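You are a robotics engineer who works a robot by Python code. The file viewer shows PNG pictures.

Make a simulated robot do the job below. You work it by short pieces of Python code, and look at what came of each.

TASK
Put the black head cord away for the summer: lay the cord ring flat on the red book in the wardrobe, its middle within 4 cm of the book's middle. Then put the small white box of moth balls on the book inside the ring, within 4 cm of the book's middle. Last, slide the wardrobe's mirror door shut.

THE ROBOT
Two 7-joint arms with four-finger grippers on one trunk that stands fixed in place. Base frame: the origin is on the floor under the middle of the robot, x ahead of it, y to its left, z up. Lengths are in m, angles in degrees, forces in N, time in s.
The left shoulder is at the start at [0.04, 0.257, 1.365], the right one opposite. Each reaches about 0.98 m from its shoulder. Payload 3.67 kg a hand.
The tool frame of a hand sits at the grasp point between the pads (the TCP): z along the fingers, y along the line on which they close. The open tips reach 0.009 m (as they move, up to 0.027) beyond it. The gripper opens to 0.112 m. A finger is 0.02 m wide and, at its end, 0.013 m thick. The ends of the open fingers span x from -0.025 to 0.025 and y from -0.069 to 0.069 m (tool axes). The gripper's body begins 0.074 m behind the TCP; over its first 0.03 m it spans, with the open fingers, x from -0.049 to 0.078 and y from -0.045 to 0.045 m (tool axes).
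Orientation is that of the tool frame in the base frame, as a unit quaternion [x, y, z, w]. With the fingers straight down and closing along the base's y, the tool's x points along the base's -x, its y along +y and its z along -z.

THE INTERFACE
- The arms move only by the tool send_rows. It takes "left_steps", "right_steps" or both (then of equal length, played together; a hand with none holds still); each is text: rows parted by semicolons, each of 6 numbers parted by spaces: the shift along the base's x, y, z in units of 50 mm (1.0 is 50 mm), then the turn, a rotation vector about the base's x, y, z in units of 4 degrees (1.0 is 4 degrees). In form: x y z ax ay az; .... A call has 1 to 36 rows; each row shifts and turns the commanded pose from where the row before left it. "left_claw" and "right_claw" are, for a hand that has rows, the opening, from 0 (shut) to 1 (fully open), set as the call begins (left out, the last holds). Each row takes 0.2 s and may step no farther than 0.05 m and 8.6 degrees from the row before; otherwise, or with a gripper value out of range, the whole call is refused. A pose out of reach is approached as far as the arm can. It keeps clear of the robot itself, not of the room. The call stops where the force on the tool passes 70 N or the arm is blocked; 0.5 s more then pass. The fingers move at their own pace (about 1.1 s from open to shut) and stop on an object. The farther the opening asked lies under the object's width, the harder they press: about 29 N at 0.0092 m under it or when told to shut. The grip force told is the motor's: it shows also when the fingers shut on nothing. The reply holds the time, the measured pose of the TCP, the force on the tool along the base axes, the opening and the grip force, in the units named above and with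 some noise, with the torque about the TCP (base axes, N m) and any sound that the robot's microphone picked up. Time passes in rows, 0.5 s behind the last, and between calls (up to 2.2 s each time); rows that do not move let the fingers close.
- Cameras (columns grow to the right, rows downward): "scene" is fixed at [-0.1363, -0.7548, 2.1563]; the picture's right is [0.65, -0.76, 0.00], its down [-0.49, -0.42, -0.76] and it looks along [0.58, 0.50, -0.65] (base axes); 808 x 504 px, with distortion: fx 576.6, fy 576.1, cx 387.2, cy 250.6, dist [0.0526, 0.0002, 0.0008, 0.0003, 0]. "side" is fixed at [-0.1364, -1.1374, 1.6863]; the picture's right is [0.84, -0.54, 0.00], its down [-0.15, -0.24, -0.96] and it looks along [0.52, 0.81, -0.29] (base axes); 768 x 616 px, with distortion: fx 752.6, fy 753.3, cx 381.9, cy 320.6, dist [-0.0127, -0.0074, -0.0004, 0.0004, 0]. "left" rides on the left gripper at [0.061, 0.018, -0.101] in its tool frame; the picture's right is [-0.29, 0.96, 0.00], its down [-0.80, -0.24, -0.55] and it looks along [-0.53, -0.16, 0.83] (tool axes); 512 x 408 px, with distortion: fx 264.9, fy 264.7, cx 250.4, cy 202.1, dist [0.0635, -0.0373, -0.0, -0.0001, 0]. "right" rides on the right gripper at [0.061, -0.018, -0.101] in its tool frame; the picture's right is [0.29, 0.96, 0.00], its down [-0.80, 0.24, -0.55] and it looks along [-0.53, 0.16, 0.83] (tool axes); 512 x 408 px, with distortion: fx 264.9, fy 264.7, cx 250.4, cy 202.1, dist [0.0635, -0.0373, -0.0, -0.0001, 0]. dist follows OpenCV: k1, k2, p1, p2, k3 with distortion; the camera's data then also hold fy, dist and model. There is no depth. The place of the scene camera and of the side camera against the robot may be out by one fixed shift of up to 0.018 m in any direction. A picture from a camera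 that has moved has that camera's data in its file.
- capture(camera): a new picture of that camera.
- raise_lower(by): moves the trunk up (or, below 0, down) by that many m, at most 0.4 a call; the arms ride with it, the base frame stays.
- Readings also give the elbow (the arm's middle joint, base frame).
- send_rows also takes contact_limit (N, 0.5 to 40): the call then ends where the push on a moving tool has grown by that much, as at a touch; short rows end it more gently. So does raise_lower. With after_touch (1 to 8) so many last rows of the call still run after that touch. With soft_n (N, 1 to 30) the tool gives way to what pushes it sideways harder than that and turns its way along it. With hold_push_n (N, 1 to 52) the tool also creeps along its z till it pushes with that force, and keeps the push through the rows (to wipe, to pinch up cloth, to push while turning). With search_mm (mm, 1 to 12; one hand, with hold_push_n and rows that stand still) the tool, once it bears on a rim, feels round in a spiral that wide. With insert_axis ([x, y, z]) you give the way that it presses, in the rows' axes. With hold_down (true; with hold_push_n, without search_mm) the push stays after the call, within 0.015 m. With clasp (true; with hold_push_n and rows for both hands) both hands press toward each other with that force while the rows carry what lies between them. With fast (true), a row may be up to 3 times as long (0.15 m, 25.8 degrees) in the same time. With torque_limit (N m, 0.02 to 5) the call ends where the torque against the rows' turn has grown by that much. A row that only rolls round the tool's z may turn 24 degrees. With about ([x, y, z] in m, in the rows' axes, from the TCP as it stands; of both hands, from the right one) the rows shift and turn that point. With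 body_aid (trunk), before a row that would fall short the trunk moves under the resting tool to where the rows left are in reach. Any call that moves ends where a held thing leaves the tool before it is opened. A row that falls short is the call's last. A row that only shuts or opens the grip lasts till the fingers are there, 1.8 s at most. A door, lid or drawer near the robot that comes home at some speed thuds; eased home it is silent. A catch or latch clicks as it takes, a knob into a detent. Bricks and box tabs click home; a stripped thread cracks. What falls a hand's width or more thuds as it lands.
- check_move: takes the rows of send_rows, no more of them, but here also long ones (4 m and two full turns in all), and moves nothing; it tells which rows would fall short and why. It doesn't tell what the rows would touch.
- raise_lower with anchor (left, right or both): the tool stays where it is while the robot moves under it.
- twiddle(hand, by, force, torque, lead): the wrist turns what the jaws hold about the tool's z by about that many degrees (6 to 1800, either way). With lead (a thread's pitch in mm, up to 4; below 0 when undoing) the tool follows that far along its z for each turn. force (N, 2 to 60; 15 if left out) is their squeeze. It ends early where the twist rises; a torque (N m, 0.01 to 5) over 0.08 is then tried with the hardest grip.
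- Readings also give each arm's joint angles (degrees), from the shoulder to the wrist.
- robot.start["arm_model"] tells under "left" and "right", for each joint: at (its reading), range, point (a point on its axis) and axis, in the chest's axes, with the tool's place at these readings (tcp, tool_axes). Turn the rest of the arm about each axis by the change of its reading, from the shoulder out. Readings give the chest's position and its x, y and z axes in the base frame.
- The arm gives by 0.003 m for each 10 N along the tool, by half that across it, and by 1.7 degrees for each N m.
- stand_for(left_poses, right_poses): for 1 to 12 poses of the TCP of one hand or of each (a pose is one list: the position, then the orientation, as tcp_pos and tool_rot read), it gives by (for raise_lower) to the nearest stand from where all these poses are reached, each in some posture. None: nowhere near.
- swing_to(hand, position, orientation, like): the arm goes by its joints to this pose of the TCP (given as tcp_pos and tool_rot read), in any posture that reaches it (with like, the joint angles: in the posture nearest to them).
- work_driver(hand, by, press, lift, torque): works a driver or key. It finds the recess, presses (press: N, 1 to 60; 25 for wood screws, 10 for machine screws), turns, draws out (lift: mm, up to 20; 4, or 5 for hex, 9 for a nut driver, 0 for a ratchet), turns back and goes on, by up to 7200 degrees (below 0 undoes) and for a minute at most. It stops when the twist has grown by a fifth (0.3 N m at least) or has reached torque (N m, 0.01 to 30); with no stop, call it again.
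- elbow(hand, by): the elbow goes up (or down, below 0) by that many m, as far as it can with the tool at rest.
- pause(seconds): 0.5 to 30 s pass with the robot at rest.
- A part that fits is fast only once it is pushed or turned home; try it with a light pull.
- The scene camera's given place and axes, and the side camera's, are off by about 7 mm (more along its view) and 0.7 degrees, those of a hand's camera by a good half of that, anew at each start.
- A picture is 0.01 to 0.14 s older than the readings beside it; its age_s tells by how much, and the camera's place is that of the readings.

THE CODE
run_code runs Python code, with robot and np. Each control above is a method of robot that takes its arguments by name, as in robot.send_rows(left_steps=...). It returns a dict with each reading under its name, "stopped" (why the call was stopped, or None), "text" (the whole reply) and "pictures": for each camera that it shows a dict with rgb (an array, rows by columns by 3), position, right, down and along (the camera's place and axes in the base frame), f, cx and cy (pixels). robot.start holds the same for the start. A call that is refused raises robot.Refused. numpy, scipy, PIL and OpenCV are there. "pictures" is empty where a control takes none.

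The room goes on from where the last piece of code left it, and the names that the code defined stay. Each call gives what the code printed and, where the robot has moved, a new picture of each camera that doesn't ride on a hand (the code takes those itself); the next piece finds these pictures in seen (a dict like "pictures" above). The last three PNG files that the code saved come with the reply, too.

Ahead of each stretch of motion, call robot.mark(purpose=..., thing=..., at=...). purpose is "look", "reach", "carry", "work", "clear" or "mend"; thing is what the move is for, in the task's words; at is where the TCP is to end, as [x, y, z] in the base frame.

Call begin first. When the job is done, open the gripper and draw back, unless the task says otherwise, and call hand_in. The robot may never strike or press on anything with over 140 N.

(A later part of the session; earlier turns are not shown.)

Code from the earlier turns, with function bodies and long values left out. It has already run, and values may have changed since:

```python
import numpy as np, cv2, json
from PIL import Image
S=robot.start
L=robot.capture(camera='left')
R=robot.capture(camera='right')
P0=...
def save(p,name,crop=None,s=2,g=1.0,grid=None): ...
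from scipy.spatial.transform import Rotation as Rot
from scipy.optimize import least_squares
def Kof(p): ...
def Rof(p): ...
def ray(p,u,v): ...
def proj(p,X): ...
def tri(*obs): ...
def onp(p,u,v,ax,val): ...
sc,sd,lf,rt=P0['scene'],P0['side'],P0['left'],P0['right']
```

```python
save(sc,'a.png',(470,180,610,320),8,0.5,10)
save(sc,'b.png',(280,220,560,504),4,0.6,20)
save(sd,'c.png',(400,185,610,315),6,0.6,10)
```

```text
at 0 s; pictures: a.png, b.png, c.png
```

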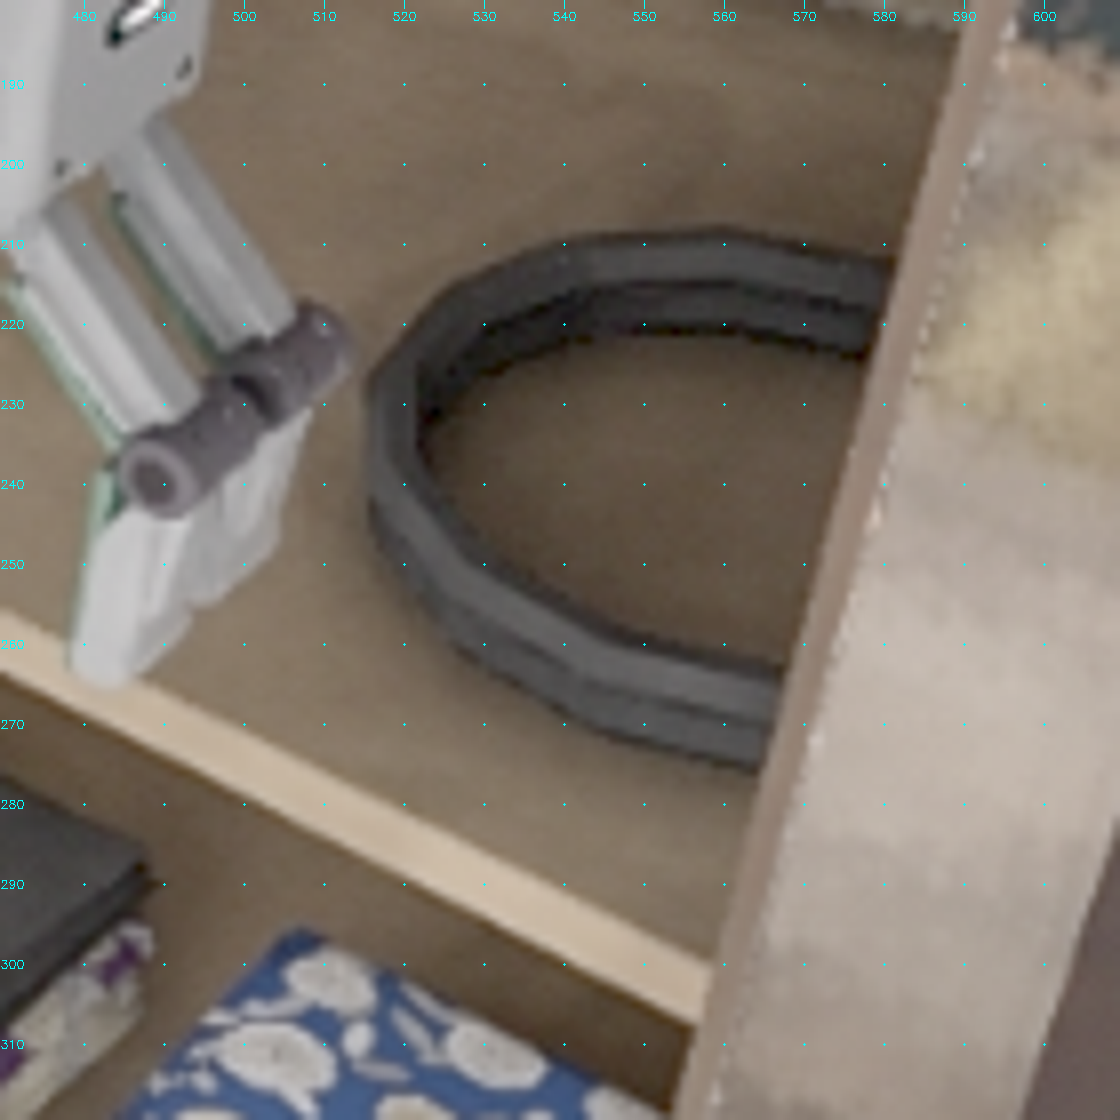

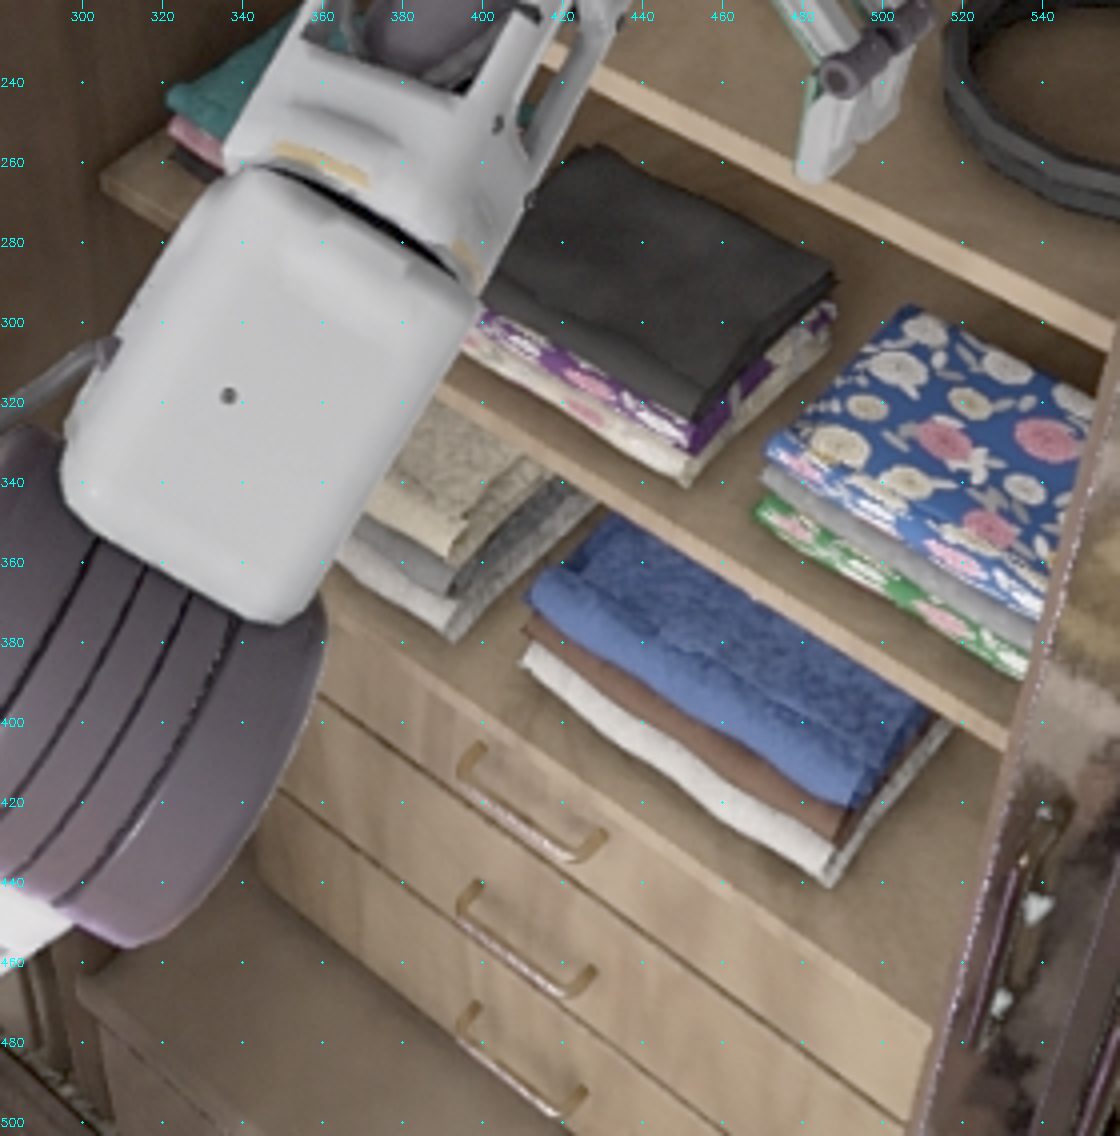

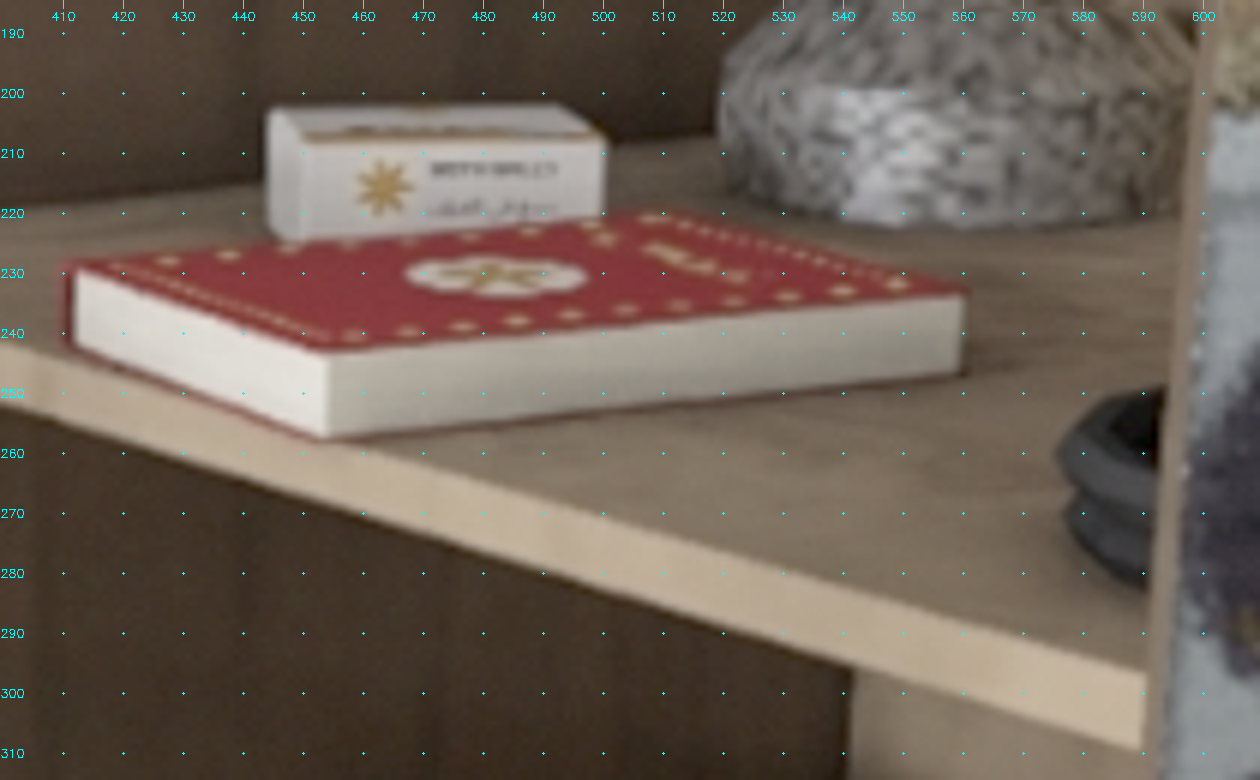

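```python
def T_of(r,h): return np.array(r[h+'_tcp_pos']),Rot.from_quat(r[h+'_tool_rot']).as_matrix()
pr,Rr=T_of(S,'right');pl,Rl=T_of(S,'left')
for nm,p,(pp,RR) in (('r',rt,(pr,Rr)),('l',lf,(pl,Rl))):
    for t in [(0.025,-0.056,0.009),(0.005,-0.056,0.009),(-0.005,-0.056,0.009),(-0.025,-0.056,0.009),(0.025,0.056,0.009),(0.005,0.056,0.009),(-0.005,0.056,0.009),(-0.025,0.056,0.009)]:
        print(nm,t,proj(p,pp+RR@t)[0])
PT={'shelfTL':dict(sc=(292.5,168),sd=(344.2,226)),
'upperTL':dict(sc=(274.3,29),sd=(342,58)),
'lowTL':dict(sc=(305,263.5),sd=(347,368),lf=(345,154)),
'low2TL':dict(sd=(349,494),lf=(317,118),rt=(387,151)),
'bFLt':dict(sc=(363.5,188),sd=(409.3,228.3),lf=(267,281)),
'bFRt':dict(sd=(454.3,242.8),lf=(171,292.5)),
'bFRb':dict(sd=(454,257.7),lf=(173.8,280.3)),
'bFLb':dict(sd=(409.5,242),lf=(266,269.7),sc=(363.7,198.5)),
'emb':dict(sd=(482.3,230.3),rt=(354,307)),
'r1':dict(sc=(515.5,329.5),rt=(212,185)),'r2':dict(sc=(541,329.5),rt=(190.5,193.5)),'r3':dict(sc=(526.5,351.5),rt=(193,165)),
'w1':dict(sc=(489.5,331),rt=(233.5,174.5),sd=(547,417.5)),'w2':dict(sc=(496,321),rt=(231,187.5),sd=(560.5,411)),'w3':dict(sc=(506.5,340),rt=(215.5,171),sd=(567,427)),
'c1':dict(sc=(450.5,340.5),sd=(500,443.5),rt=(268,160),lf=(172.5,207)),
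't1':dict(sc=(487,440.5),lf=(163,173.5),rt=(226,116)),
't2':dict(sc=(409.5,385),sd=(456,556),lf=(227,156),rt=(297,138)),
't3':dict(sc=(392.5,379.5),sd=(435,546.5),lf=(239.5,149.5),rt=(311.5,137.5)),
'h1':dict(sc=(535,434),sd=(575.5,523),rt=(155,82)),
'h2':dict(sc=(559,478),sd=(598,564),rt=(114.5,44)),
'box1':dict(sc=(371,131),sd=(444,202.7)),'box2':dict(sc=(380,141.5),sd=(449.5,207)),'box3':dict(sc=(408,124),sd=(492,202))}
KN=[('sd',(408.5,150.5),pr+Rr@[0.025,0.056,0.009]),('sd',(440.5,149.3),pr+Rr@[-0.025,0.056,0.009]),('sd',(465,157.5),pr+Rr@[0.025,-0.056,0.009]),('sc',(478.5,262.5),pr+Rr@[0.025,-0.056,0.009])]
C0=dict(sc=sc,sd=sd,lf=lf,rt=rt)
def adj(p,d):
    q=dict(p);Rm=Rot.from_rotvec(d[3:]).as_matrix()
    q['position']=p['position']+d[:3]
    for k in('right','down','along'):q[k]=Rm@p[k]
    return q
names=list(PT);X0=np.array([tri(*[(C0[c],*uv) for c,uv in PT[n].items()])[0] for n in names])
def cams(x):
    sh=np.r_[x[24:27],0,0,0]
    return dict(sc=adj(sc,x[0:6]+sh),sd=adj(sd,x[6:12]+sh),lf=adj(lf,x[12:18]),rt=adj(rt,x[18:24]))
def res(x):
    C=cams(x);X=x[27:].reshape(-1,3);r=[]
    for n,Xi in zip(names,X):
        for c,uv in PT[n].items(): r+=list((proj(C[c],Xi)[0]-uv)/0.8)
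    for c,uv,Xi in KN: r+=list((proj(C[c],Xi)[0]-uv)/1.0)
    s1=np.r_[[0.005]*3,[0.008]*3];s2=np.r_[[0.0025]*3,[0.005]*3]
    return np.r_[r,x[0:6]/s1,x[6:12]/s1,x[12:18]/s2,x[18:24]/s2,x[24:27]/0.008]
o=least_squares(res,np.r_[np.zeros(27),X0.ravel()],loss='soft_l1')
C=cams(o.x);print(o.x[:27].reshape(-1,3))
for n,Xi in zip(names,o.x[27:].reshape(-1,3)): print(n,Xi,[np.round(proj(C[c],Xi)[0]-uv,1) for c,uv in PT[n].items()])
for c,uv,Xi in KN: print(c,proj(C[c],Xi)[0]-uv)
```

```text
r (0.025, -0.056, 0.009) [127.6306  91.7734]
r (0.005, -0.056, 0.009) [125.8317 139.364 ]
r (-0.005, -0.056, 0.009) [124.9784 159.8714]
r (-0.025, -0.056, 0.009) [123.3304 195.7873]
r (0.025, 0.056, 0.009) [380.4274 167.7888]
r (0.005, 0.056, 0.009) [357.9004 202.5164]
r (-0.005, 0.056, 0.009) [348.0501 217.8012]
r (-0.025, 0.056, 0.009) [330.6053 245.062 ]
l (0.025, -0.056, 0.009) [119.5188 173.5608]
l (0.005, -0.056, 0.009) [141.7784 207.6975]
l (-0.005, -0.056, 0.009) [151.5199 222.74  ]
l (-0.025, -0.056, 0.009) [168.7849 249.5953]
l (0.025, 0.056, 0.009) [370.5004 100.7828]
l (0.005, 0.056, 0.009) [372.3203 147.1506]
l (-0.005, 0.056, 0.009) [373.1866 167.1649]
l (-0.025, 0.056, 0.009) [374.8554 202.2747]
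[[-0.0005  0.0017 -0.0017]
 [ 0.0018  0.0003 -0.0056]
 [ 0.0002 -0.0006  0.0045]
 [-0.0022  0.0023  0.0029]
 [-0.0002 -0.0007  0.0017]
 [-0.0019  0.0006  0.0038]
 [ 0.0009  0.0005  0.0012]
 [ 0.0024 -0.0052 -0.0067]
 [-0.0007  0.0029  0.0052]]
shelfTL [0.5946 0.1576 1.4417] [array([ 0.2, -0.1]), array([-0.2,  0.1])]
upperTL [0.5957 0.1591 1.757 ] [array([ 0.4, -0.2]), array([-0.4,  0.2])]
lowTL [0.6021 0.1659 1.1377] [array([-0. , -0.5]), array([0.3, 0.1]), array([-0.1, -0.6])]
low2TL [0.6004 0.161  0.8414] [array([ 0.7, -0.1]), array([ 0.2, -0.3]), array([ 0.2, -0.6])]
bFLt [ 0.6114 -0.0473  1.4657] [array([-0.5,  0.3]), array([0.2, 0. ]), array([-0. ,  0.2])]
bFRt [ 0.5932 -0.1993  1.4662] [array([-0.2,  0.3]), array([-0. ,  0.3])]
bFRb [ 0.5925 -0.2005  1.4424] [array([-0.2,  0.2]), array([-0. ,  0.3])]
bFLb [ 0.6117 -0.0479  1.4413] [array([0.2, 0. ]), array([-0.2, -0.5]), array([-0. , -0.7])]
emb [ 0.6977 -0.1424  1.468 ] [array([-0.2,  0.1]), array([-0.1,  0.1])]
r1 [ 0.6867 -0.4139  1.2182] [array([-0.3,  0.2]), array([-0.3,  0.2])]
r2 [ 0.7214 -0.4564  1.2197] [array([-0.1,  0.1]), array([-0.1,  0.1])]
r3 [ 0.6487 -0.4628  1.2182] [array([-0.1,  0.1]), array([-0.1,  0.1])]
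w1 [ 0.647  -0.3735  1.2177] [array([-0.2,  0.2]), array([-0.1,  0.2]), array([ 0. , -0.1])]
w2 [ 0.6792 -0.3701  1.2198] [array([0. , 0.4]), array([0.3, 0.1]), array([ 0.2, -0.2])]
w3 [ 0.6495 -0.4136  1.2168] [array([-0.6,  0. ]), array([-0.1, -0.1]), array([ 0.3, -0.1])]
c1 [ 0.6223 -0.2964  1.1484] [array([0.7, 0.9]), array([-0.5, -0.1]), array([0.2, 0.4]), array([0.1, 0.3])]
t1 [ 0.6365 -0.4202  0.8551] [array([ 0.1, -0.1]), array([ 0. , -0.3]), array([-0.1,  0. ])]
t2 [ 0.6404 -0.1696  0.8568] [array([0.2, 0.2]), array([-0.5, -0. ]), array([0.2, 0.7]), array([-0.3,  0. ])]
t3 [ 0.6274 -0.1203  0.8541] [array([ 0.3, -0.2]), array([-0.5,  0.2]), array([-0.2, -0.1]), array([-0.1,  0.5])]
h1 [ 0.5152 -0.5636  1.1772] [array([-0.1,  0.4]), array([ 0.5, -0.2]), array([ 0.5, -0.2])]
h2 [ 0.4727 -0.6382  1.1761] [array([ 1.6, -2.6]), array([-0.3,  0.3]), array([ 0.2, -0.5])]
box1 [0.7869 0.0852 1.482 ] [array([-0.2,  0.1]), array([ 0.2, -0.1])]
box2 [0.7642 0.037  1.4811] [array([-0.2,  0.1]), array([ 0.2, -0.1])]
box3 [0.8728 0.0389 1.4821] [array([ 0.2, -0.1]), array([-0.2,  0.1])]
sd [0.3122 0.0191]
sd [ 0.6632 -0.2686]
sd [-0.2895 -0.5537]
sc [-0.5583  0.2435]
at 0 s; pictures: none, as the robot has not moved
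```

```python
ZS=1.441;ZB=1.466
print('book back', onp(C['sd'],561,233,2,ZB), onp(C['sd'],511,219.5,2,ZB), 'bottom', onp(C['sd'],560.3,247,2,ZS))
print('book right edge bottom',onp(C['rt'],300,297,2,ZS),onp(C['rt'],338,254,2,ZS),'top',onp(C['rt'],310,299.5,2,ZB),onp(C['rt'],344,265.5,2,ZB))
print('box',[onp(C['sd'],u,v,2,1.4815) for u,v in [(444,202.7),(449.5,207),(500.5,206.7),(492,202)]], onp(C['sc'],381.5,158.3,2,ZS))
print('shelf edge',onp(C['sc'],557,301,2,ZS),onp(C['sd'],590,296.5,2,ZS),onp(C['rt'],126,195,2,ZS),onp(C['rt'],333,243.5,2,ZS),onp(C['lf'],146,290,2,ZS),onp(C['lf'],400,235,2,ZS))
print('shelf bottom edge',onp(C['sd'],590,309.5,0,0.597), 'upper bottom',onp(C['sd'],610,53,0,0.597),onp(C['sd'],610,37.5,0,0.597))
ringsc=[(578,215.5),(560,211.5),(542,212.5),(527,218.5),(519,228),(518.5,240),(527,252),(542,262.5),(566,268)]
ringrt=[(163,243.5),(178,246.5),(193,252),(205,261),(213,271),(217,280)]
for z in (1.46,1.465,1.47):
    print(z,np.array([onp(C['sc'],u,v,2,z) for u,v in ringsc]+[onp(C['rt'],u,v,2,z) for u,v in ringrt])[:,:2].T)
print('side ring',onp(C['sd'],577,260,1,-0.385),onp(C['sd'],578,272,1,-0.385))
# door edges
for nm,obs in {'rear door front edge':[('sc',(567,296)),('sc',(520,470)),('sd',(596,260)),('sd',(580,480))]}.items():
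    for c,uv in obs: print(nm,c,[onp(C[c],*uv,0,x) for x in (0.54,0.55,0.56)])
print('door bottom',tri((C['rt'],209,53),(C['lf'],160.5,114)),tri((C['rt'],214.5,54),(C['lf'],163.5,116)),tri((C['rt'],198,36),(C['lf'],144.5,110)))
print('h1 bottom',tri((C['sc'],522.5,479),(C['rt'],177,69)))
print('h1 root',tri((C['sc'],541,422.5),(C['sd'],590,514.5)))
```

```text
book back [ 0.8019 -0.226   1.466 ] [ 0.8257 -0.0729  1.466 ] bottom [ 0.8051 -0.2234  1.441 ]
book right edge bottom [ 0.732  -0.2187  1.441 ] [ 0.6176 -0.2023  1.441 ] top [ 0.7029 -0.2174  1.466 ] [ 0.6155 -0.2014  1.466 ]
box [array([0.788 , 0.0872, 1.4815]), array([0.7612, 0.0337, 1.4815]), array([ 0.8476, -0.0168,  1.4815]), array([0.8765, 0.0426, 1.4815])] [0.7603 0.029  1.441 ]
shelf edge [ 0.5965 -0.5143  1.441 ] [ 0.5998 -0.4806  1.441 ] [ 0.5973 -0.5194  1.441 ] [ 0.5999 -0.2193  1.441 ] [ 0.6019 -0.2565  1.441 ] [0.5961 0.1563 1.441 ]
shelf bottom edge [ 0.597  -0.4849  1.4248] upper bottom [ 0.597  -0.4836  1.7405] [ 0.597  -0.4817  1.7579]
1.46 [[ 0.8232  0.8126  0.7863  0.7491  0.7118  0.6786  0.6577  0.6491  0.6634
   0.6518  0.6518  0.6567  0.6701  0.688   0.7064]
 [-0.4378 -0.404  -0.3779 -0.365  -0.3687 -0.3871 -0.4174 -0.4531 -0.4932
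  -0.4612 -0.4404 -0.4183 -0.3982 -0.3823 -0.3721]]
1.465 [[ 0.8164  0.8058  0.7797  0.7428  0.7057  0.6727  0.652   0.6435  0.6577
   0.6467  0.6468  0.6516  0.6647  0.6823  0.7003]
 [-0.44   -0.4065 -0.3806 -0.3678 -0.3714 -0.3897 -0.4197 -0.4552 -0.495
  -0.4604 -0.44   -0.4182 -0.3985 -0.383  -0.3729]]
1.47 [[ 0.8095  0.799   0.7731  0.7364  0.6997  0.6669  0.6463  0.6379  0.652
   0.6417  0.6417  0.6465  0.6593  0.6766  0.6943]
 [-0.4423 -0.4089 -0.3832 -0.3705 -0.3741 -0.3923 -0.4221 -0.4573 -0.4968
  -0.4596 -0.4395 -0.4182 -0.3988 -0.3836 -0.3737]]
side ring [ 0.6739 -0.385   1.4633] [ 0.6778 -0.385   1.445 ]
rear door front edge sc [array([ 0.54  , -0.5455,  1.516 ]), array([ 0.55  , -0.5425,  1.5065]), array([ 0.56  , -0.5395,  1.497 ])]
rear door front edge sc [array([ 0.54  , -0.5467,  0.9944]), array([ 0.55  , -0.5437,  0.9772]), array([ 0.56  , -0.5407,  0.96  ])]
rear door front edge sd [array([ 0.54  , -0.5383,  1.5071]), array([ 0.55  , -0.5295,  1.5043]), array([ 0.56  , -0.5207,  1.5015])]
rear door front edge sd [array([ 0.54  , -0.5424,  1.2202]), array([ 0.55  , -0.5336,  1.2132]), array([ 0.56  , -0.5249,  1.2062])]
door bottom (array([ 0.5476, -0.5709,  0.2403]), [array([ 0. , -0.9]), array([0.4, 0.7])]) (array([ 0.5441, -0.5382,  0.2995]), [array([-0. ,  0.8]), array([-0.4, -0.6])]) (array([ 0.4952, -0.6278,  0.2782]), [array([0., 0.]), array([-0., -0.])])
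h1 bottom (array([ 0.5161, -0.5616,  1.0082]), [array([-1.1,  0.2]), array([-0.8,  0.5])])
h1 root (array([ 0.5451, -0.5597,  1.1774]), [array([-0.2,  0.1]), array([ 0.3, -0.1])])
at 0 s; pictures: none, as the robot has not moved
```

```python
print('plinth handle L',tri((C['lf'],211,74),(C['rt'],277,47)))
X=tri((C['lf'],211,74),(C['rt'],277,47))[0]
print('plinth handle R',onp(C['lf'],75,118,2,X[2]),onp(C['lf'],75,118,0,X[0]))
save(lf,'a.png',(0,20,200,240),5,0.55,20)
save(rt,'b.png',(0,0,512,130),2.6,0.55,20)
save(sc,'c.png',None,1.6,0.6,40)
```

```text
plinth handle L (array([ 0.4419, -0.2492,  0.1416]), [array([-0.3, -0.6]), array([-0.1,  0.7])])
plinth handle R [ 0.4451 -1.0996  0.1416] [ 0.4419 -1.0762  0.1749]
at 0 s; pictures: a.png, b.png, c.png
```

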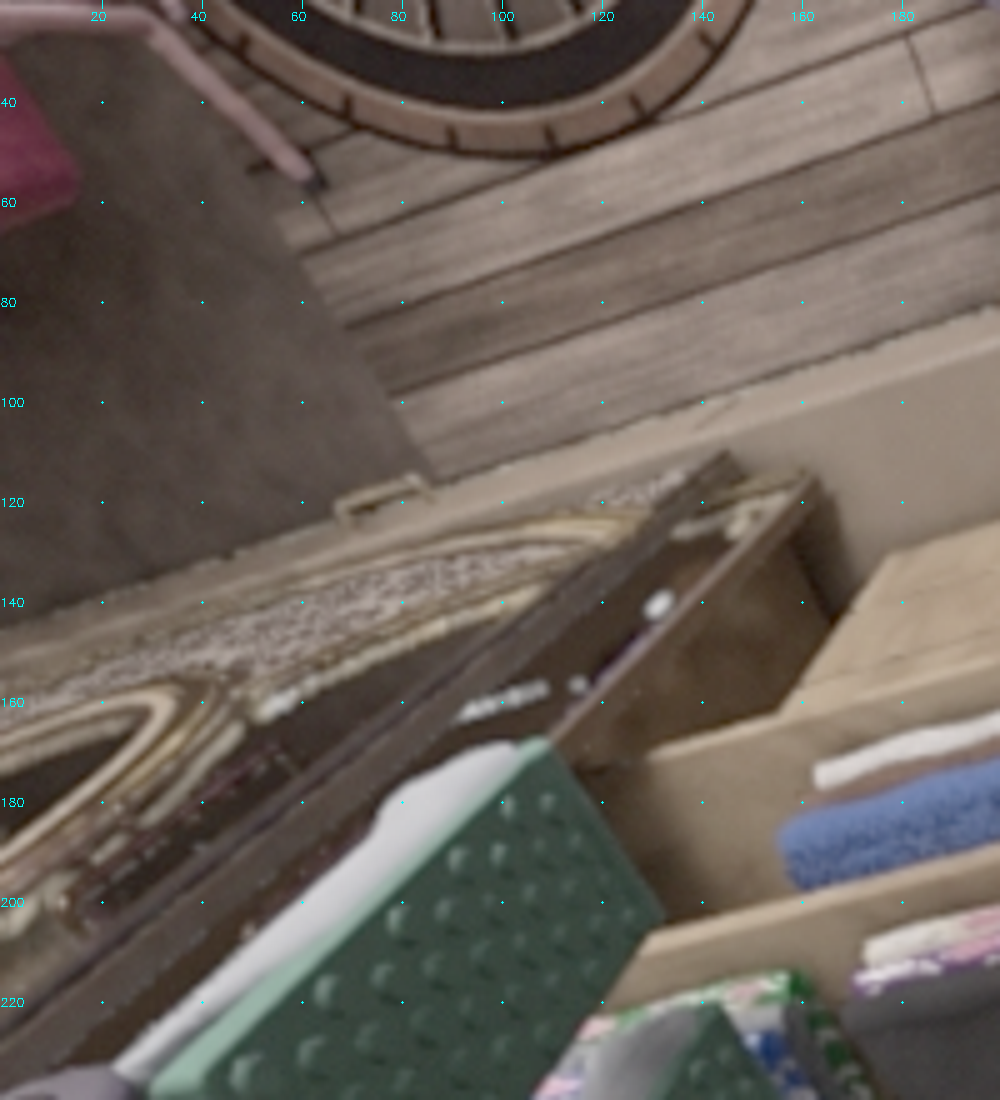

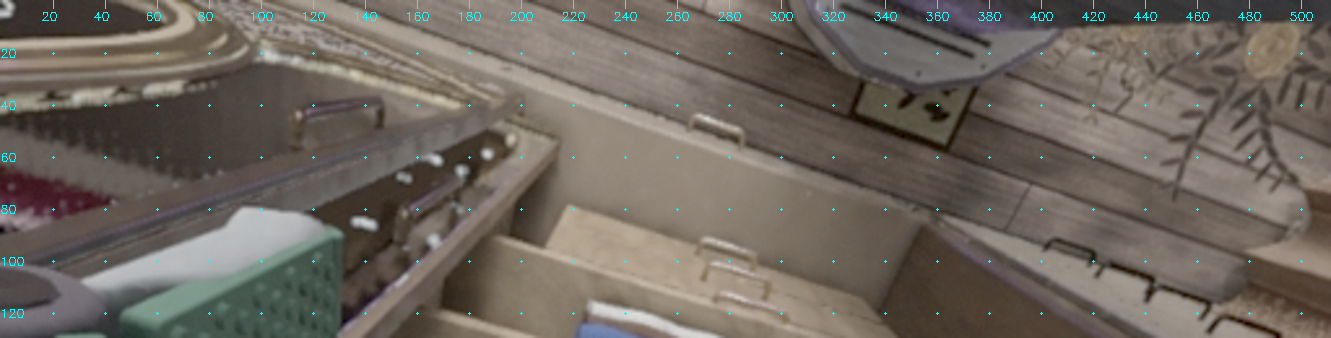

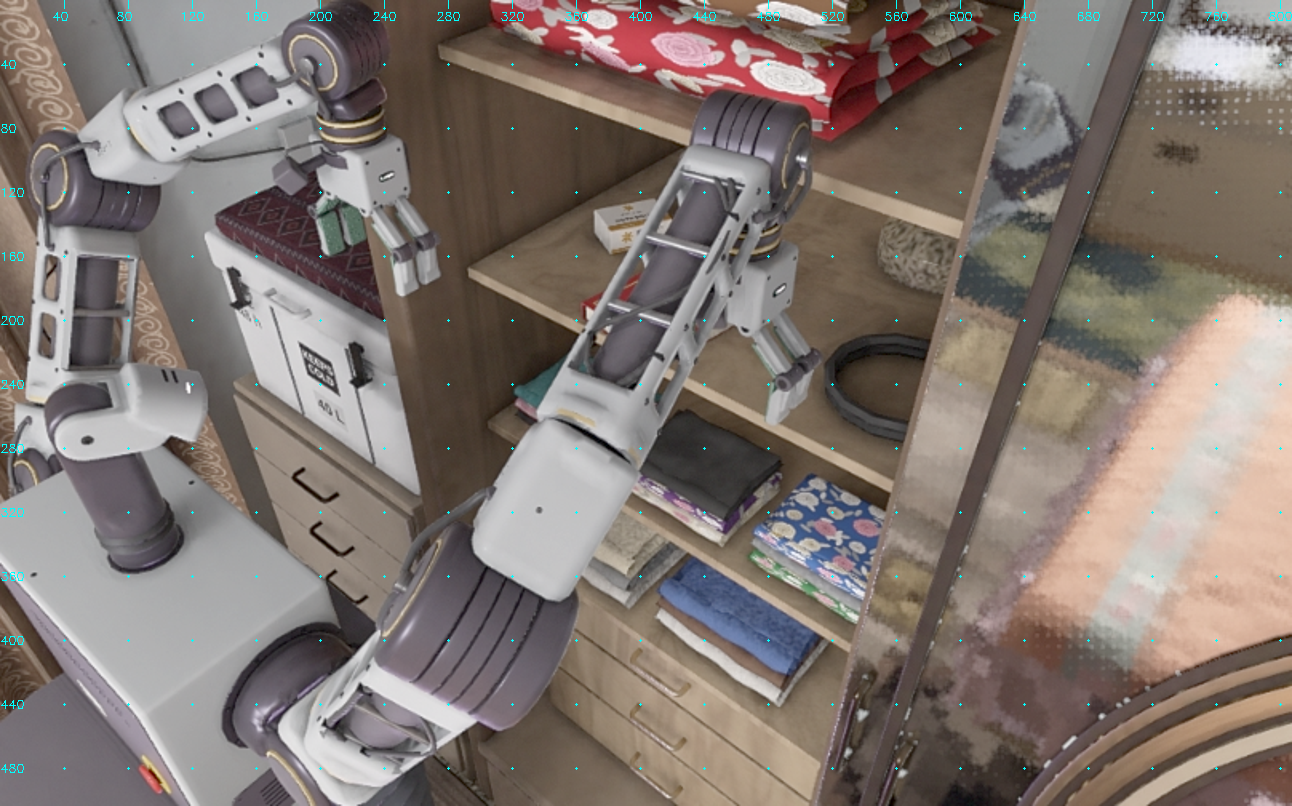

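```python
print('panel front',onp(C['sc'],262,310,1,0.18),onp(C['sd'],285,400,1,0.18),onp(C['sd'],279,200,1,0.18),onp(C['lf'],293,62,1,0.16),onp(C['rt'],358,87,1,0.16))
print(tri((C['lf'],293,62),(C['rt'],358,87)))
AM=S['arm_model']
def fk(h,q,chest=None,CA=None):
    m=AM[h];Rm=np.eye(3);t=np.zeros(3);pts=[];axs=[]
    for i in range(7):
        a=np.array(m['axis'][i]);a/=np.linalg.norm(a);p=np.array(m['point'][i])
        pts.append(Rm@p+t);axs.append(Rm@a)
        Ri=Rot.from_rotvec(a*np.radians(q[i]-m['at'][i])).as_matrix()
        t=t+Rm@(p-Ri@p);Rm=Rm@Ri
    tcp=Rm@np.array(m['tcp'])+t;Rt=Rm@np.array(m['tool_axes']).T
    ch=np.array(S['chest position']) if chest is None else np.array(chest)
    A=np.array(S['chest axes']).T if CA is None else np.array(CA).T
    return A@tcp+ch,A@Rt,np.array(pts)@A.T+ch,np.array(axs)@A.T
for h in('left','right'):
    p,Rt,pts,axs=fk(h,S[h+'_joint angles']);print(h,p,S[h+'_tcp_pos']);print(pts)
    print(np.linalg.norm(pts[3]-pts[1]),np.linalg.norm(pts[5]-pts[3]),np.linalg.norm(p-pts[5]))
def ori(t,yaw=0,roll=0):
    R0=np.diag([-1.,1,-1])
    return Rot.from_euler('z',yaw,degrees=True).as_matrix()@Rot.from_euler('y',-t,degrees=True).as_matrix()@R0@Rot.from_euler('z',roll,degrees=True).as_matrix()
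print(ori(45))
def ik(h,p,Rt,q0,chest=None,w=0.0005):
    rg=np.array(AM[h]['range']);q0=np.clip(q0,rg[:,0]+1e-3,rg[:,1]-1e-3)
    def f(q):
        pp,RR,_,_=fk(h,q,chest);return np.r_[(pp-p),0.3*Rot.from_matrix(RR@Rt.T).as_rotvec(),w*np.radians(q-q0)]
    o=least_squares(f,q0,bounds=(rg[:,0],rg[:,1]));return o.x,np.linalg.norm(o.fun[:6])
def rows_line(p0,R0,p1,R1,n):
    dp=(np.array(p1)-p0)/n/0.05;dr=Rot.from_matrix(R1@R0.T).as_rotvec(degrees=True)/n/4
    return [np.r_[dp,dr]]*n
def txt(rows): return '; '.join(' '.join('%.4f'%v for v in r) for r in rows)
r=robot.check_move(right_steps=txt(rows_line(pr,Rr,[0.66,-0.367,1.53],ori(45),8)+rows_line(np.array([0.66,-0.367,1.53]),ori(45),[0.737,-0.367,1.46],ori(45),3)+rows_line(np.array([0.737,-0.367,1.46]),ori(45),[0.737,-0.367,1.51],ori(45),2)+rows_line(np.array([0.737,-0.367,1.51]),ori(45),[0.708,-0.05,1.51],ori(45),8)))
print(r)
```

```text
panel front [0.453  0.18   1.0666] [0.4619 0.18   1.0915] [0.4665 0.18   1.5001] [0.4768 0.16   0.4165] [0.4785 0.16   0.3496]
(array([0.4841, 0.1677, 0.3338]), [array([-0.4, -1. ]), array([-0.2,  1. ])])
left [0.3466 0.0071 1.6334] [0.3532, 0.0042, 1.6365]
[[0.04   0.1821 1.3647]
 [0.04   0.2575 1.3647]
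 [0.0898 0.2894 1.452 ]
 [0.2124 0.3329 1.6633]
 [0.2643 0.24   1.7412]
 [0.3461 0.0072 1.8549]
 [0.3462 0.0072 1.7999]]
0.3529468747738194 0.4008371377397034 0.22150513608897546
right [ 0.4243 -0.3972  1.6341] [0.4298, -0.4002, 1.6352]
[[ 0.04   -0.1801  1.3648]
 [ 0.0399 -0.2556  1.3648]
 [ 0.0416 -0.3147  1.4521]
 [ 0.0754 -0.4419  1.6624]
 [ 0.1816 -0.4415  1.7405]
 [ 0.4237 -0.3974  1.8556]
 [ 0.4238 -0.3974  1.8006]]
0.3529125803815917 0.4007881646117485 0.22150719000831512
[[-0.7071  0.      0.7071]
 [ 0.      1.      0.    ]
 [-0.7071  0.     -0.7071]]
{'stopped': None, 'text': 'right hand would fall short: row 19, 20, 21 (row 19: joint 2 at its end (1 is at the shoulder); short by 0.021 m and 0.0 degrees; another posture of the arm reaches the last pose; with body_aid the robot looks for a place from which the rows are in reach)', 'right hand would fall short': 'row 19, 20, 21 (row 19: joint 2 at its end (1 is at the shoulder); short by 0.021 m and 0.0 degrees; another posture of the arm reaches the last pose; with body_aid the robot looks for a place from which the rows are in reach)', 'pictures': {}}
at 0 s; pictures: scene, side
```

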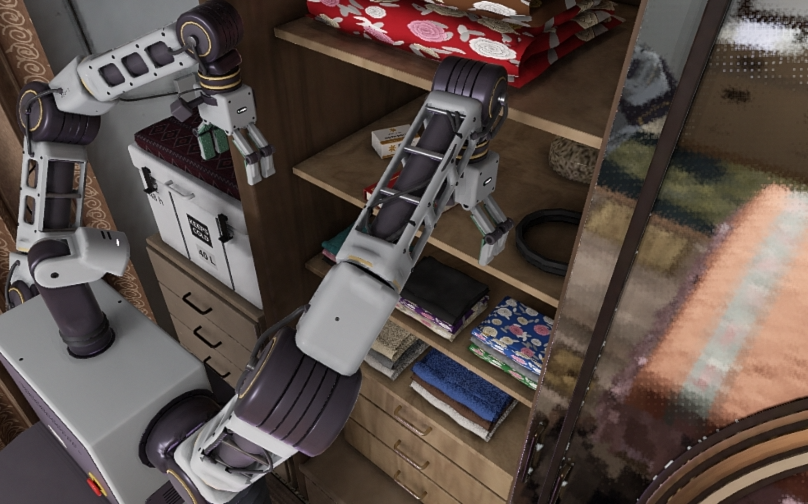

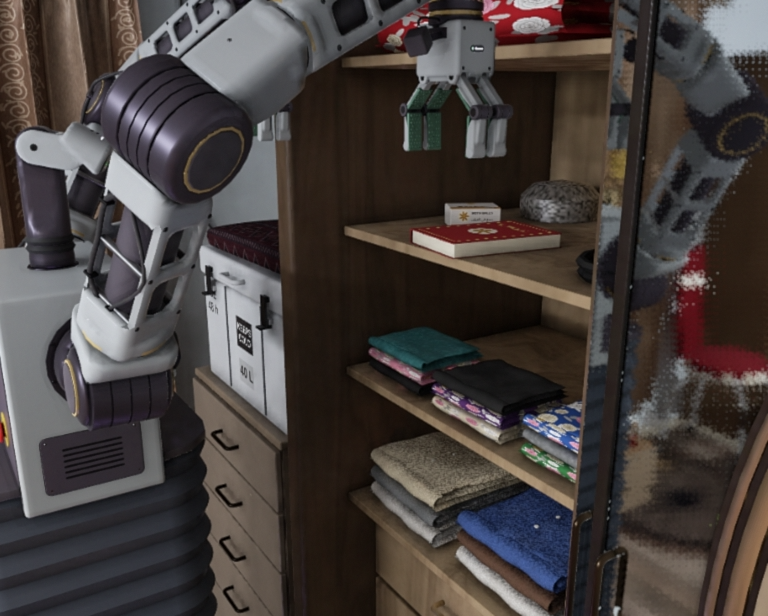

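```python
def cyl(c,a,r,hl,n=16):
    a=a/np.linalg.norm(a);u=np.cross(a,[0.3,0.5,0.81]);u/=np.linalg.norm(u);v=np.cross(a,u)
    th=np.linspace(0,2*np.pi,n,endpoint=False)
    return np.vstack([c+s*hl*a+r*(np.outer(np.cos(th),u)+np.outer(np.sin(th),v)) for s in(-1,0,1)])
def boxpts(lo,hi,n=3):
    g=np.array(np.meshgrid(*[np.linspace(a,b,n) for a,b in zip(lo,hi)])).reshape(3,-1).T;return g
def tipz(gap):
    d=gap/2-0.012;return 0.027-(0.063-np.sqrt(0.063**2-d*d))
def handpts(h,p,Rt,gap):
    s=1 if h=='left' else -1;tz=tipz(gap)
    f=np.vstack([boxpts([-.025,gap/2,tz-.04],[.025,gap/2+.013,tz]),boxpts([-.025,-gap/2-.013,tz-.04],[.025,-gap/2,tz]),boxpts([-.028,-gap/2-.019,tz-.055],[.028,gap/2+.019,tz-.04],2)])
    b=boxpts([-.036,-.04,-.14],[.036,.04,-.074])
    c=boxpts([.046,s*.018-.018,-.125],[.078,s*.018+.018,-.092],2)
    return dict(fing=p+f@Rt.T,body=p+b@Rt.T,cam=p+c@Rt.T)
def armpts(h,q,gap=0.112,chest=None,off=None):
    p,Rt,pts,axs=fk(h,q,chest)
    if off is not None: p=p+off;pts=pts+off
    d=handpts(h,p,Rt,gap)
    d['wrist']=np.vstack([cyl(pts[5],axs[5],0.04,0.045),cyl(pts[5]+Rt[:,2]*0.055,axs[6],0.036,0.025)])
    fa=pts[5]-pts[4]
    d['fore']=np.vstack([cyl(pts[4]+fa*k,fa,0.046,0.035,10) for k in(-0.15,0.15,0.45,0.75)])
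    d['elbow']=cyl(pts[3],axs[3],0.058,0.06)
    ua=pts[3]-pts[1]
    d['upper']=np.vstack([cyl(pts[1]+ua*k,ua,0.055,0.04,10) for k in(0.3,0.6)])
    return d
def overlay(p,ptsl,name,crop=None,s=2,g=0.7):
    a=(255*(p['rgb']/255.)**g).astype(np.uint8)
    if crop is None: crop=(0,0,a.shape[1],a.shape[0])
    a=np.array(Image.fromarray(a).crop(crop).resize((int((crop[2]-crop[0])*s),int((crop[3]-crop[1])*s)),Image.BICUBIC))
    cols=[(255,0,0),(0,255,0),(0,160,255),(255,255,0),(255,0,255),(0,255,255),(255,128,0)]
    for i,X in enumerate(ptsl):
        X=np.atleast_2d(X);X=X[(X-p['position'])@p['along']>0.02]
        if len(X)==0: continue
        for u,v in proj(p,X):
            if abs(u)<5000 and abs(v)<5000: cv2.circle(a,(int((u-crop[0]+.5)*s),int((v-crop[1]+.5)*s)),2,cols[i%7],-1)
    Image.fromarray(a).save(name)
d=armpts('right',S['right_joint angles'],off=pr-fk('right',S['right_joint angles'])[0]);dl=armpts('left',S['left_joint angles'],off=pl-fk('left',S['left_joint angles'])[0])
overlay(C['sc'],list(d.values())+list(dl.values()),'a.png',(0,0,560,504),2.2)
overlay(C['sd'],list(d.values()),'b.png',(60,0,560,300),2.6)
for t,yaw in[(45,-12),(45,0),(50,-15),(50,-20),(55,-15)]:
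    print(t,yaw,robot.stand_for(right_poses=[[0.812,0.04,1.48,*Rot.from_matrix(ori(t,yaw)).as_quat()]])['text'])
```

```text
45 -12 by: None
45 0 by: None
50 -15 by: None
50 -20 by: None
55 -15 by: None
at 0 s; pictures: scene, side, a.png, b.png
```

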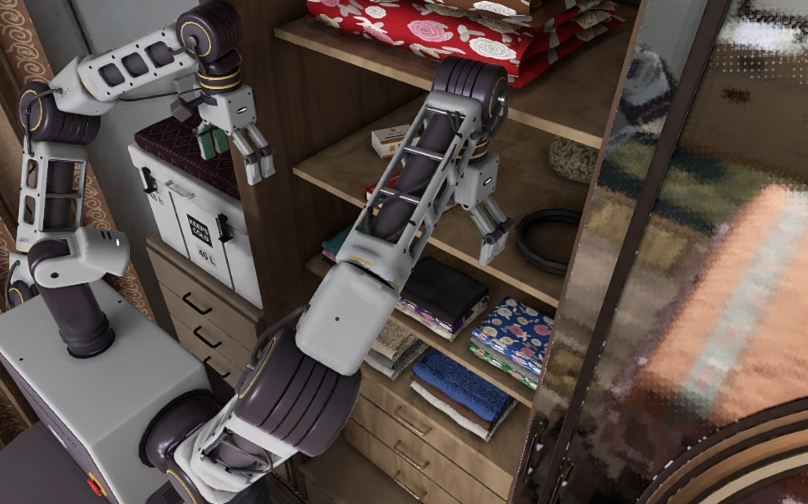

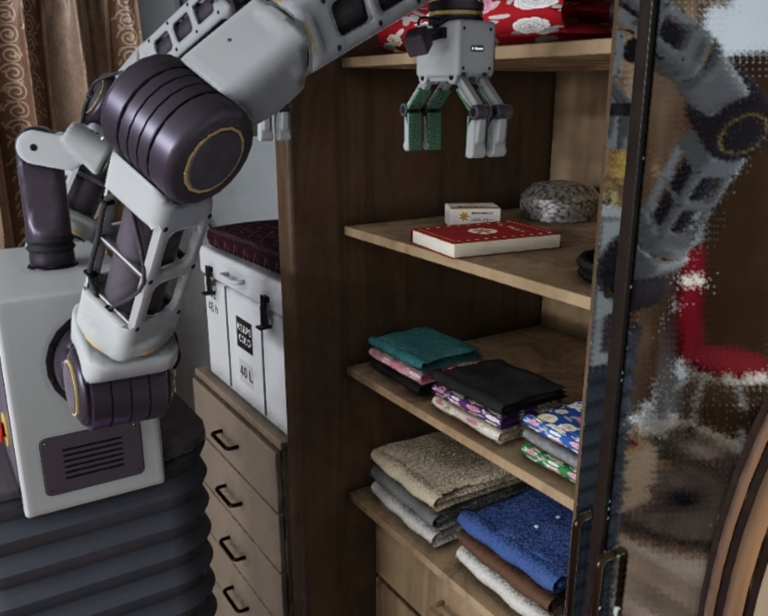

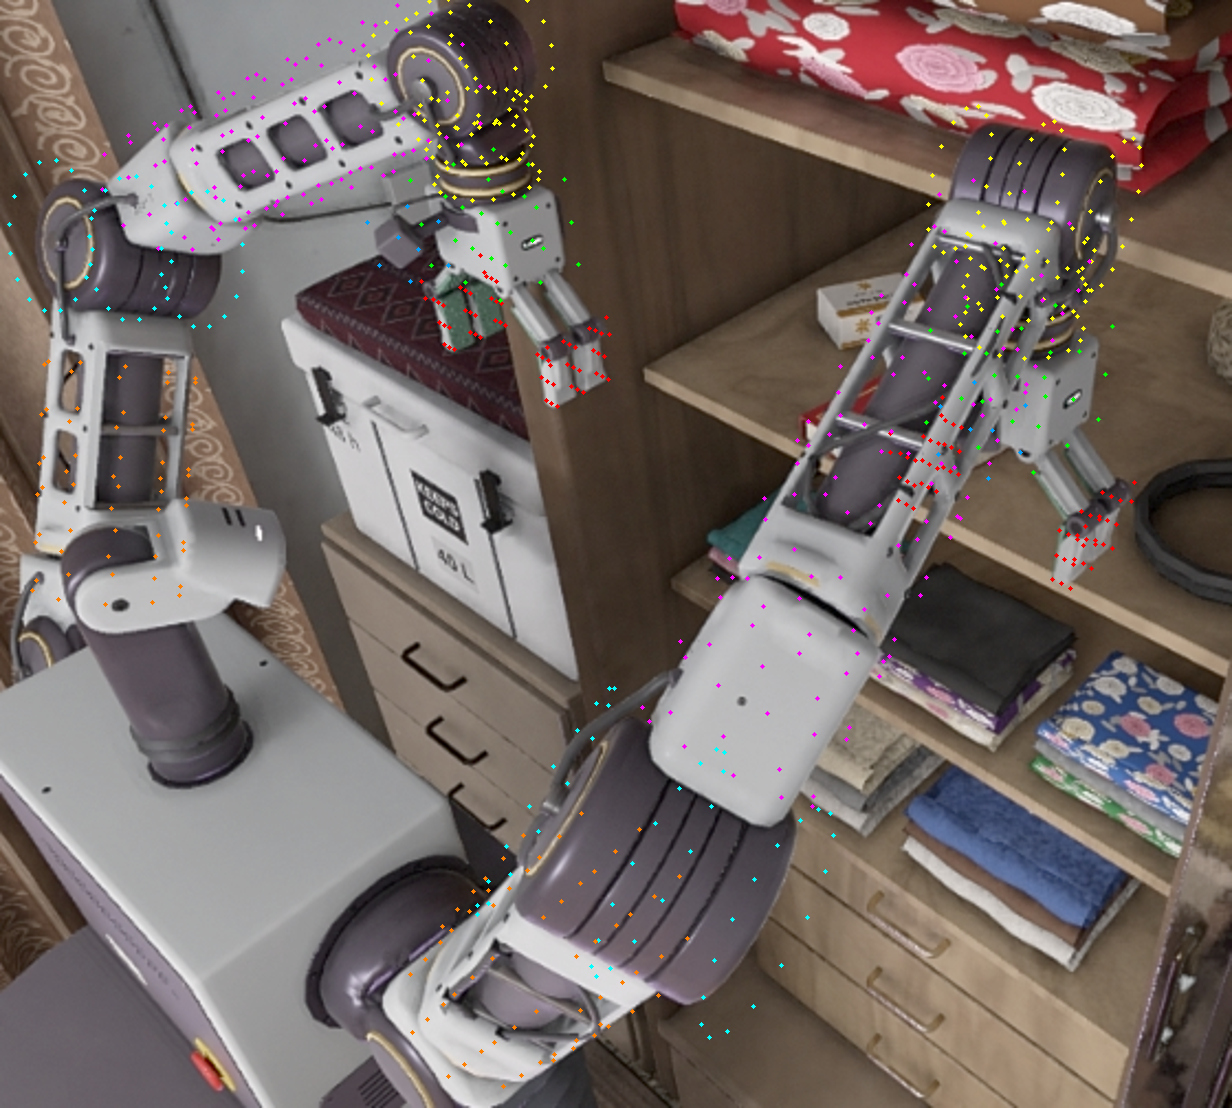

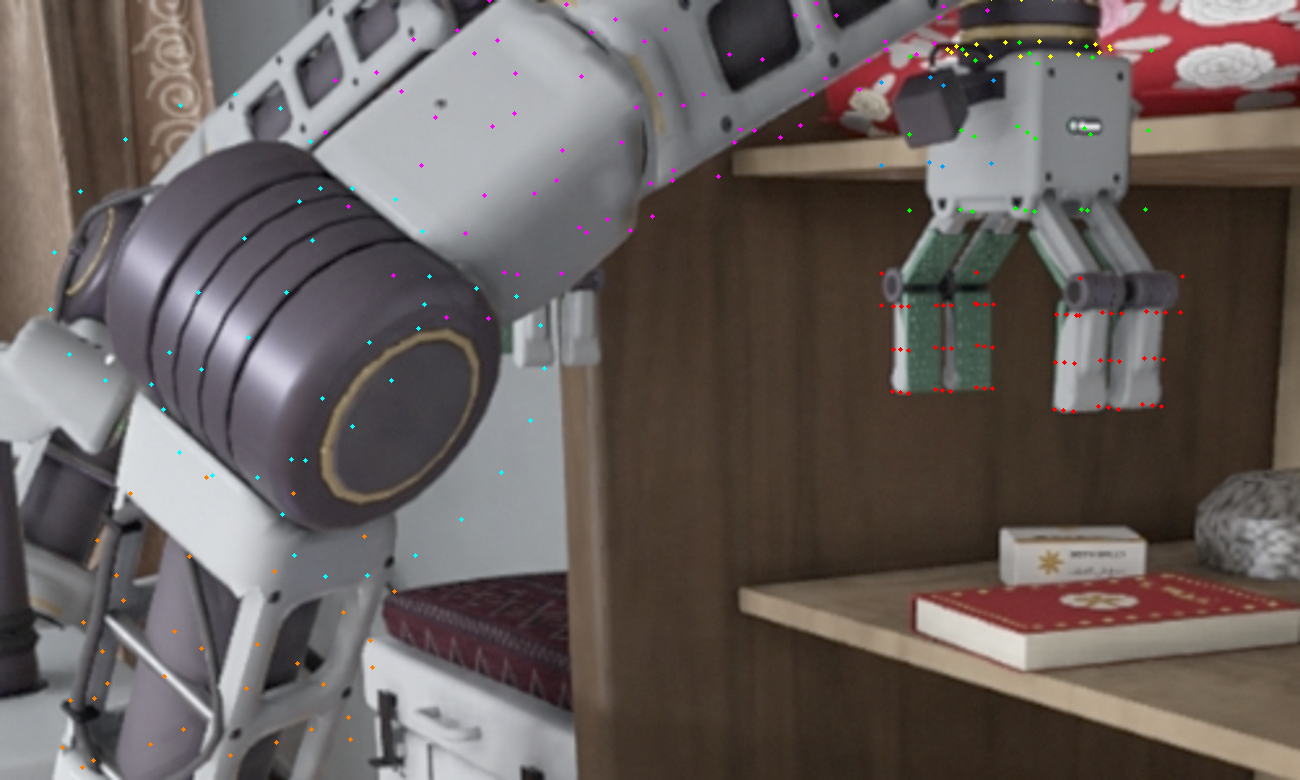

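```python
import io,contextlib
def Q(Rm): return [float(v) for v in Rot.from_matrix(Rm).as_quat()]
def sf(h,p,Rm): return robot.stand_for(**{h+'_poses':[[*map(float,p),*Q(Rm)]]})['text']
for p,t,yaw in[((0.812,0.04,1.48),45,15),((0.812,0.04,1.48),45,30),((0.812,0.04,1.48),45,62),((0.812,0.04,1.48),60,62),((0.78,0.05,1.48),45,0),((0.708,-0.136,1.5),45,0),((0.708,-0.136,1.5),45,-20),((0.664,-0.06,1.5),40,30),((0.515,0.137,1.1),90,0),((0.515,0.137,1.1),90,20),((0.515,0.137,1.1),90,40)]:
    print('R',p,t,yaw,sf('right',p,ori(t,yaw)))
for p,t,yaw in[((0.812,0.04,1.48),45,-28),((0.812,0.04,1.48),45,-12),((0.812,0.04,1.48),45,0),((0.812,0.04,1.48),35,-28),((0.708,-0.136,1.5),45,-28),((0.708,-0.136,1.5),45,-45),((0.515,0.137,1.1),90,0)]:
    print('L',p,t,yaw,sf('left',p,ori(t,yaw)))
```

```text
R (0.812, 0.04, 1.48) 45 15 by: None
R (0.812, 0.04, 1.48) 45 30 by: None
R (0.812, 0.04, 1.48) 45 62 by: None
R (0.812, 0.04, 1.48) 60 62 by: None
R (0.78, 0.05, 1.48) 45 0 by: 0.0
R (0.708, -0.136, 1.5) 45 0 by: 0.0
R (0.708, -0.136, 1.5) 45 -20 by: 0.0
R (0.664, -0.06, 1.5) 40 30 by: 0.0
R (0.515, 0.137, 1.1) 90 0 by: 0.0
R (0.515, 0.137, 1.1) 90 20 by: 0.0
R (0.515, 0.137, 1.1) 90 40 by: 0.0
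L (0.812, 0.04, 1.48) 45 -28 by: 0.0
L (0.812, 0.04, 1.48) 45 -12 by: 0.0
L (0.812, 0.04, 1.48) 45 0 by: 0.0
L (0.812, 0.04, 1.48) 35 -28 by: None
L (0.708, -0.136, 1.5) 45 -28 by: 0.0
L (0.708, -0.136, 1.5) 45 -45 by: 0.0
L (0.515, 0.137, 1.1) 90 0 by: 0.0
at 0 s; pictures: scene, side
```

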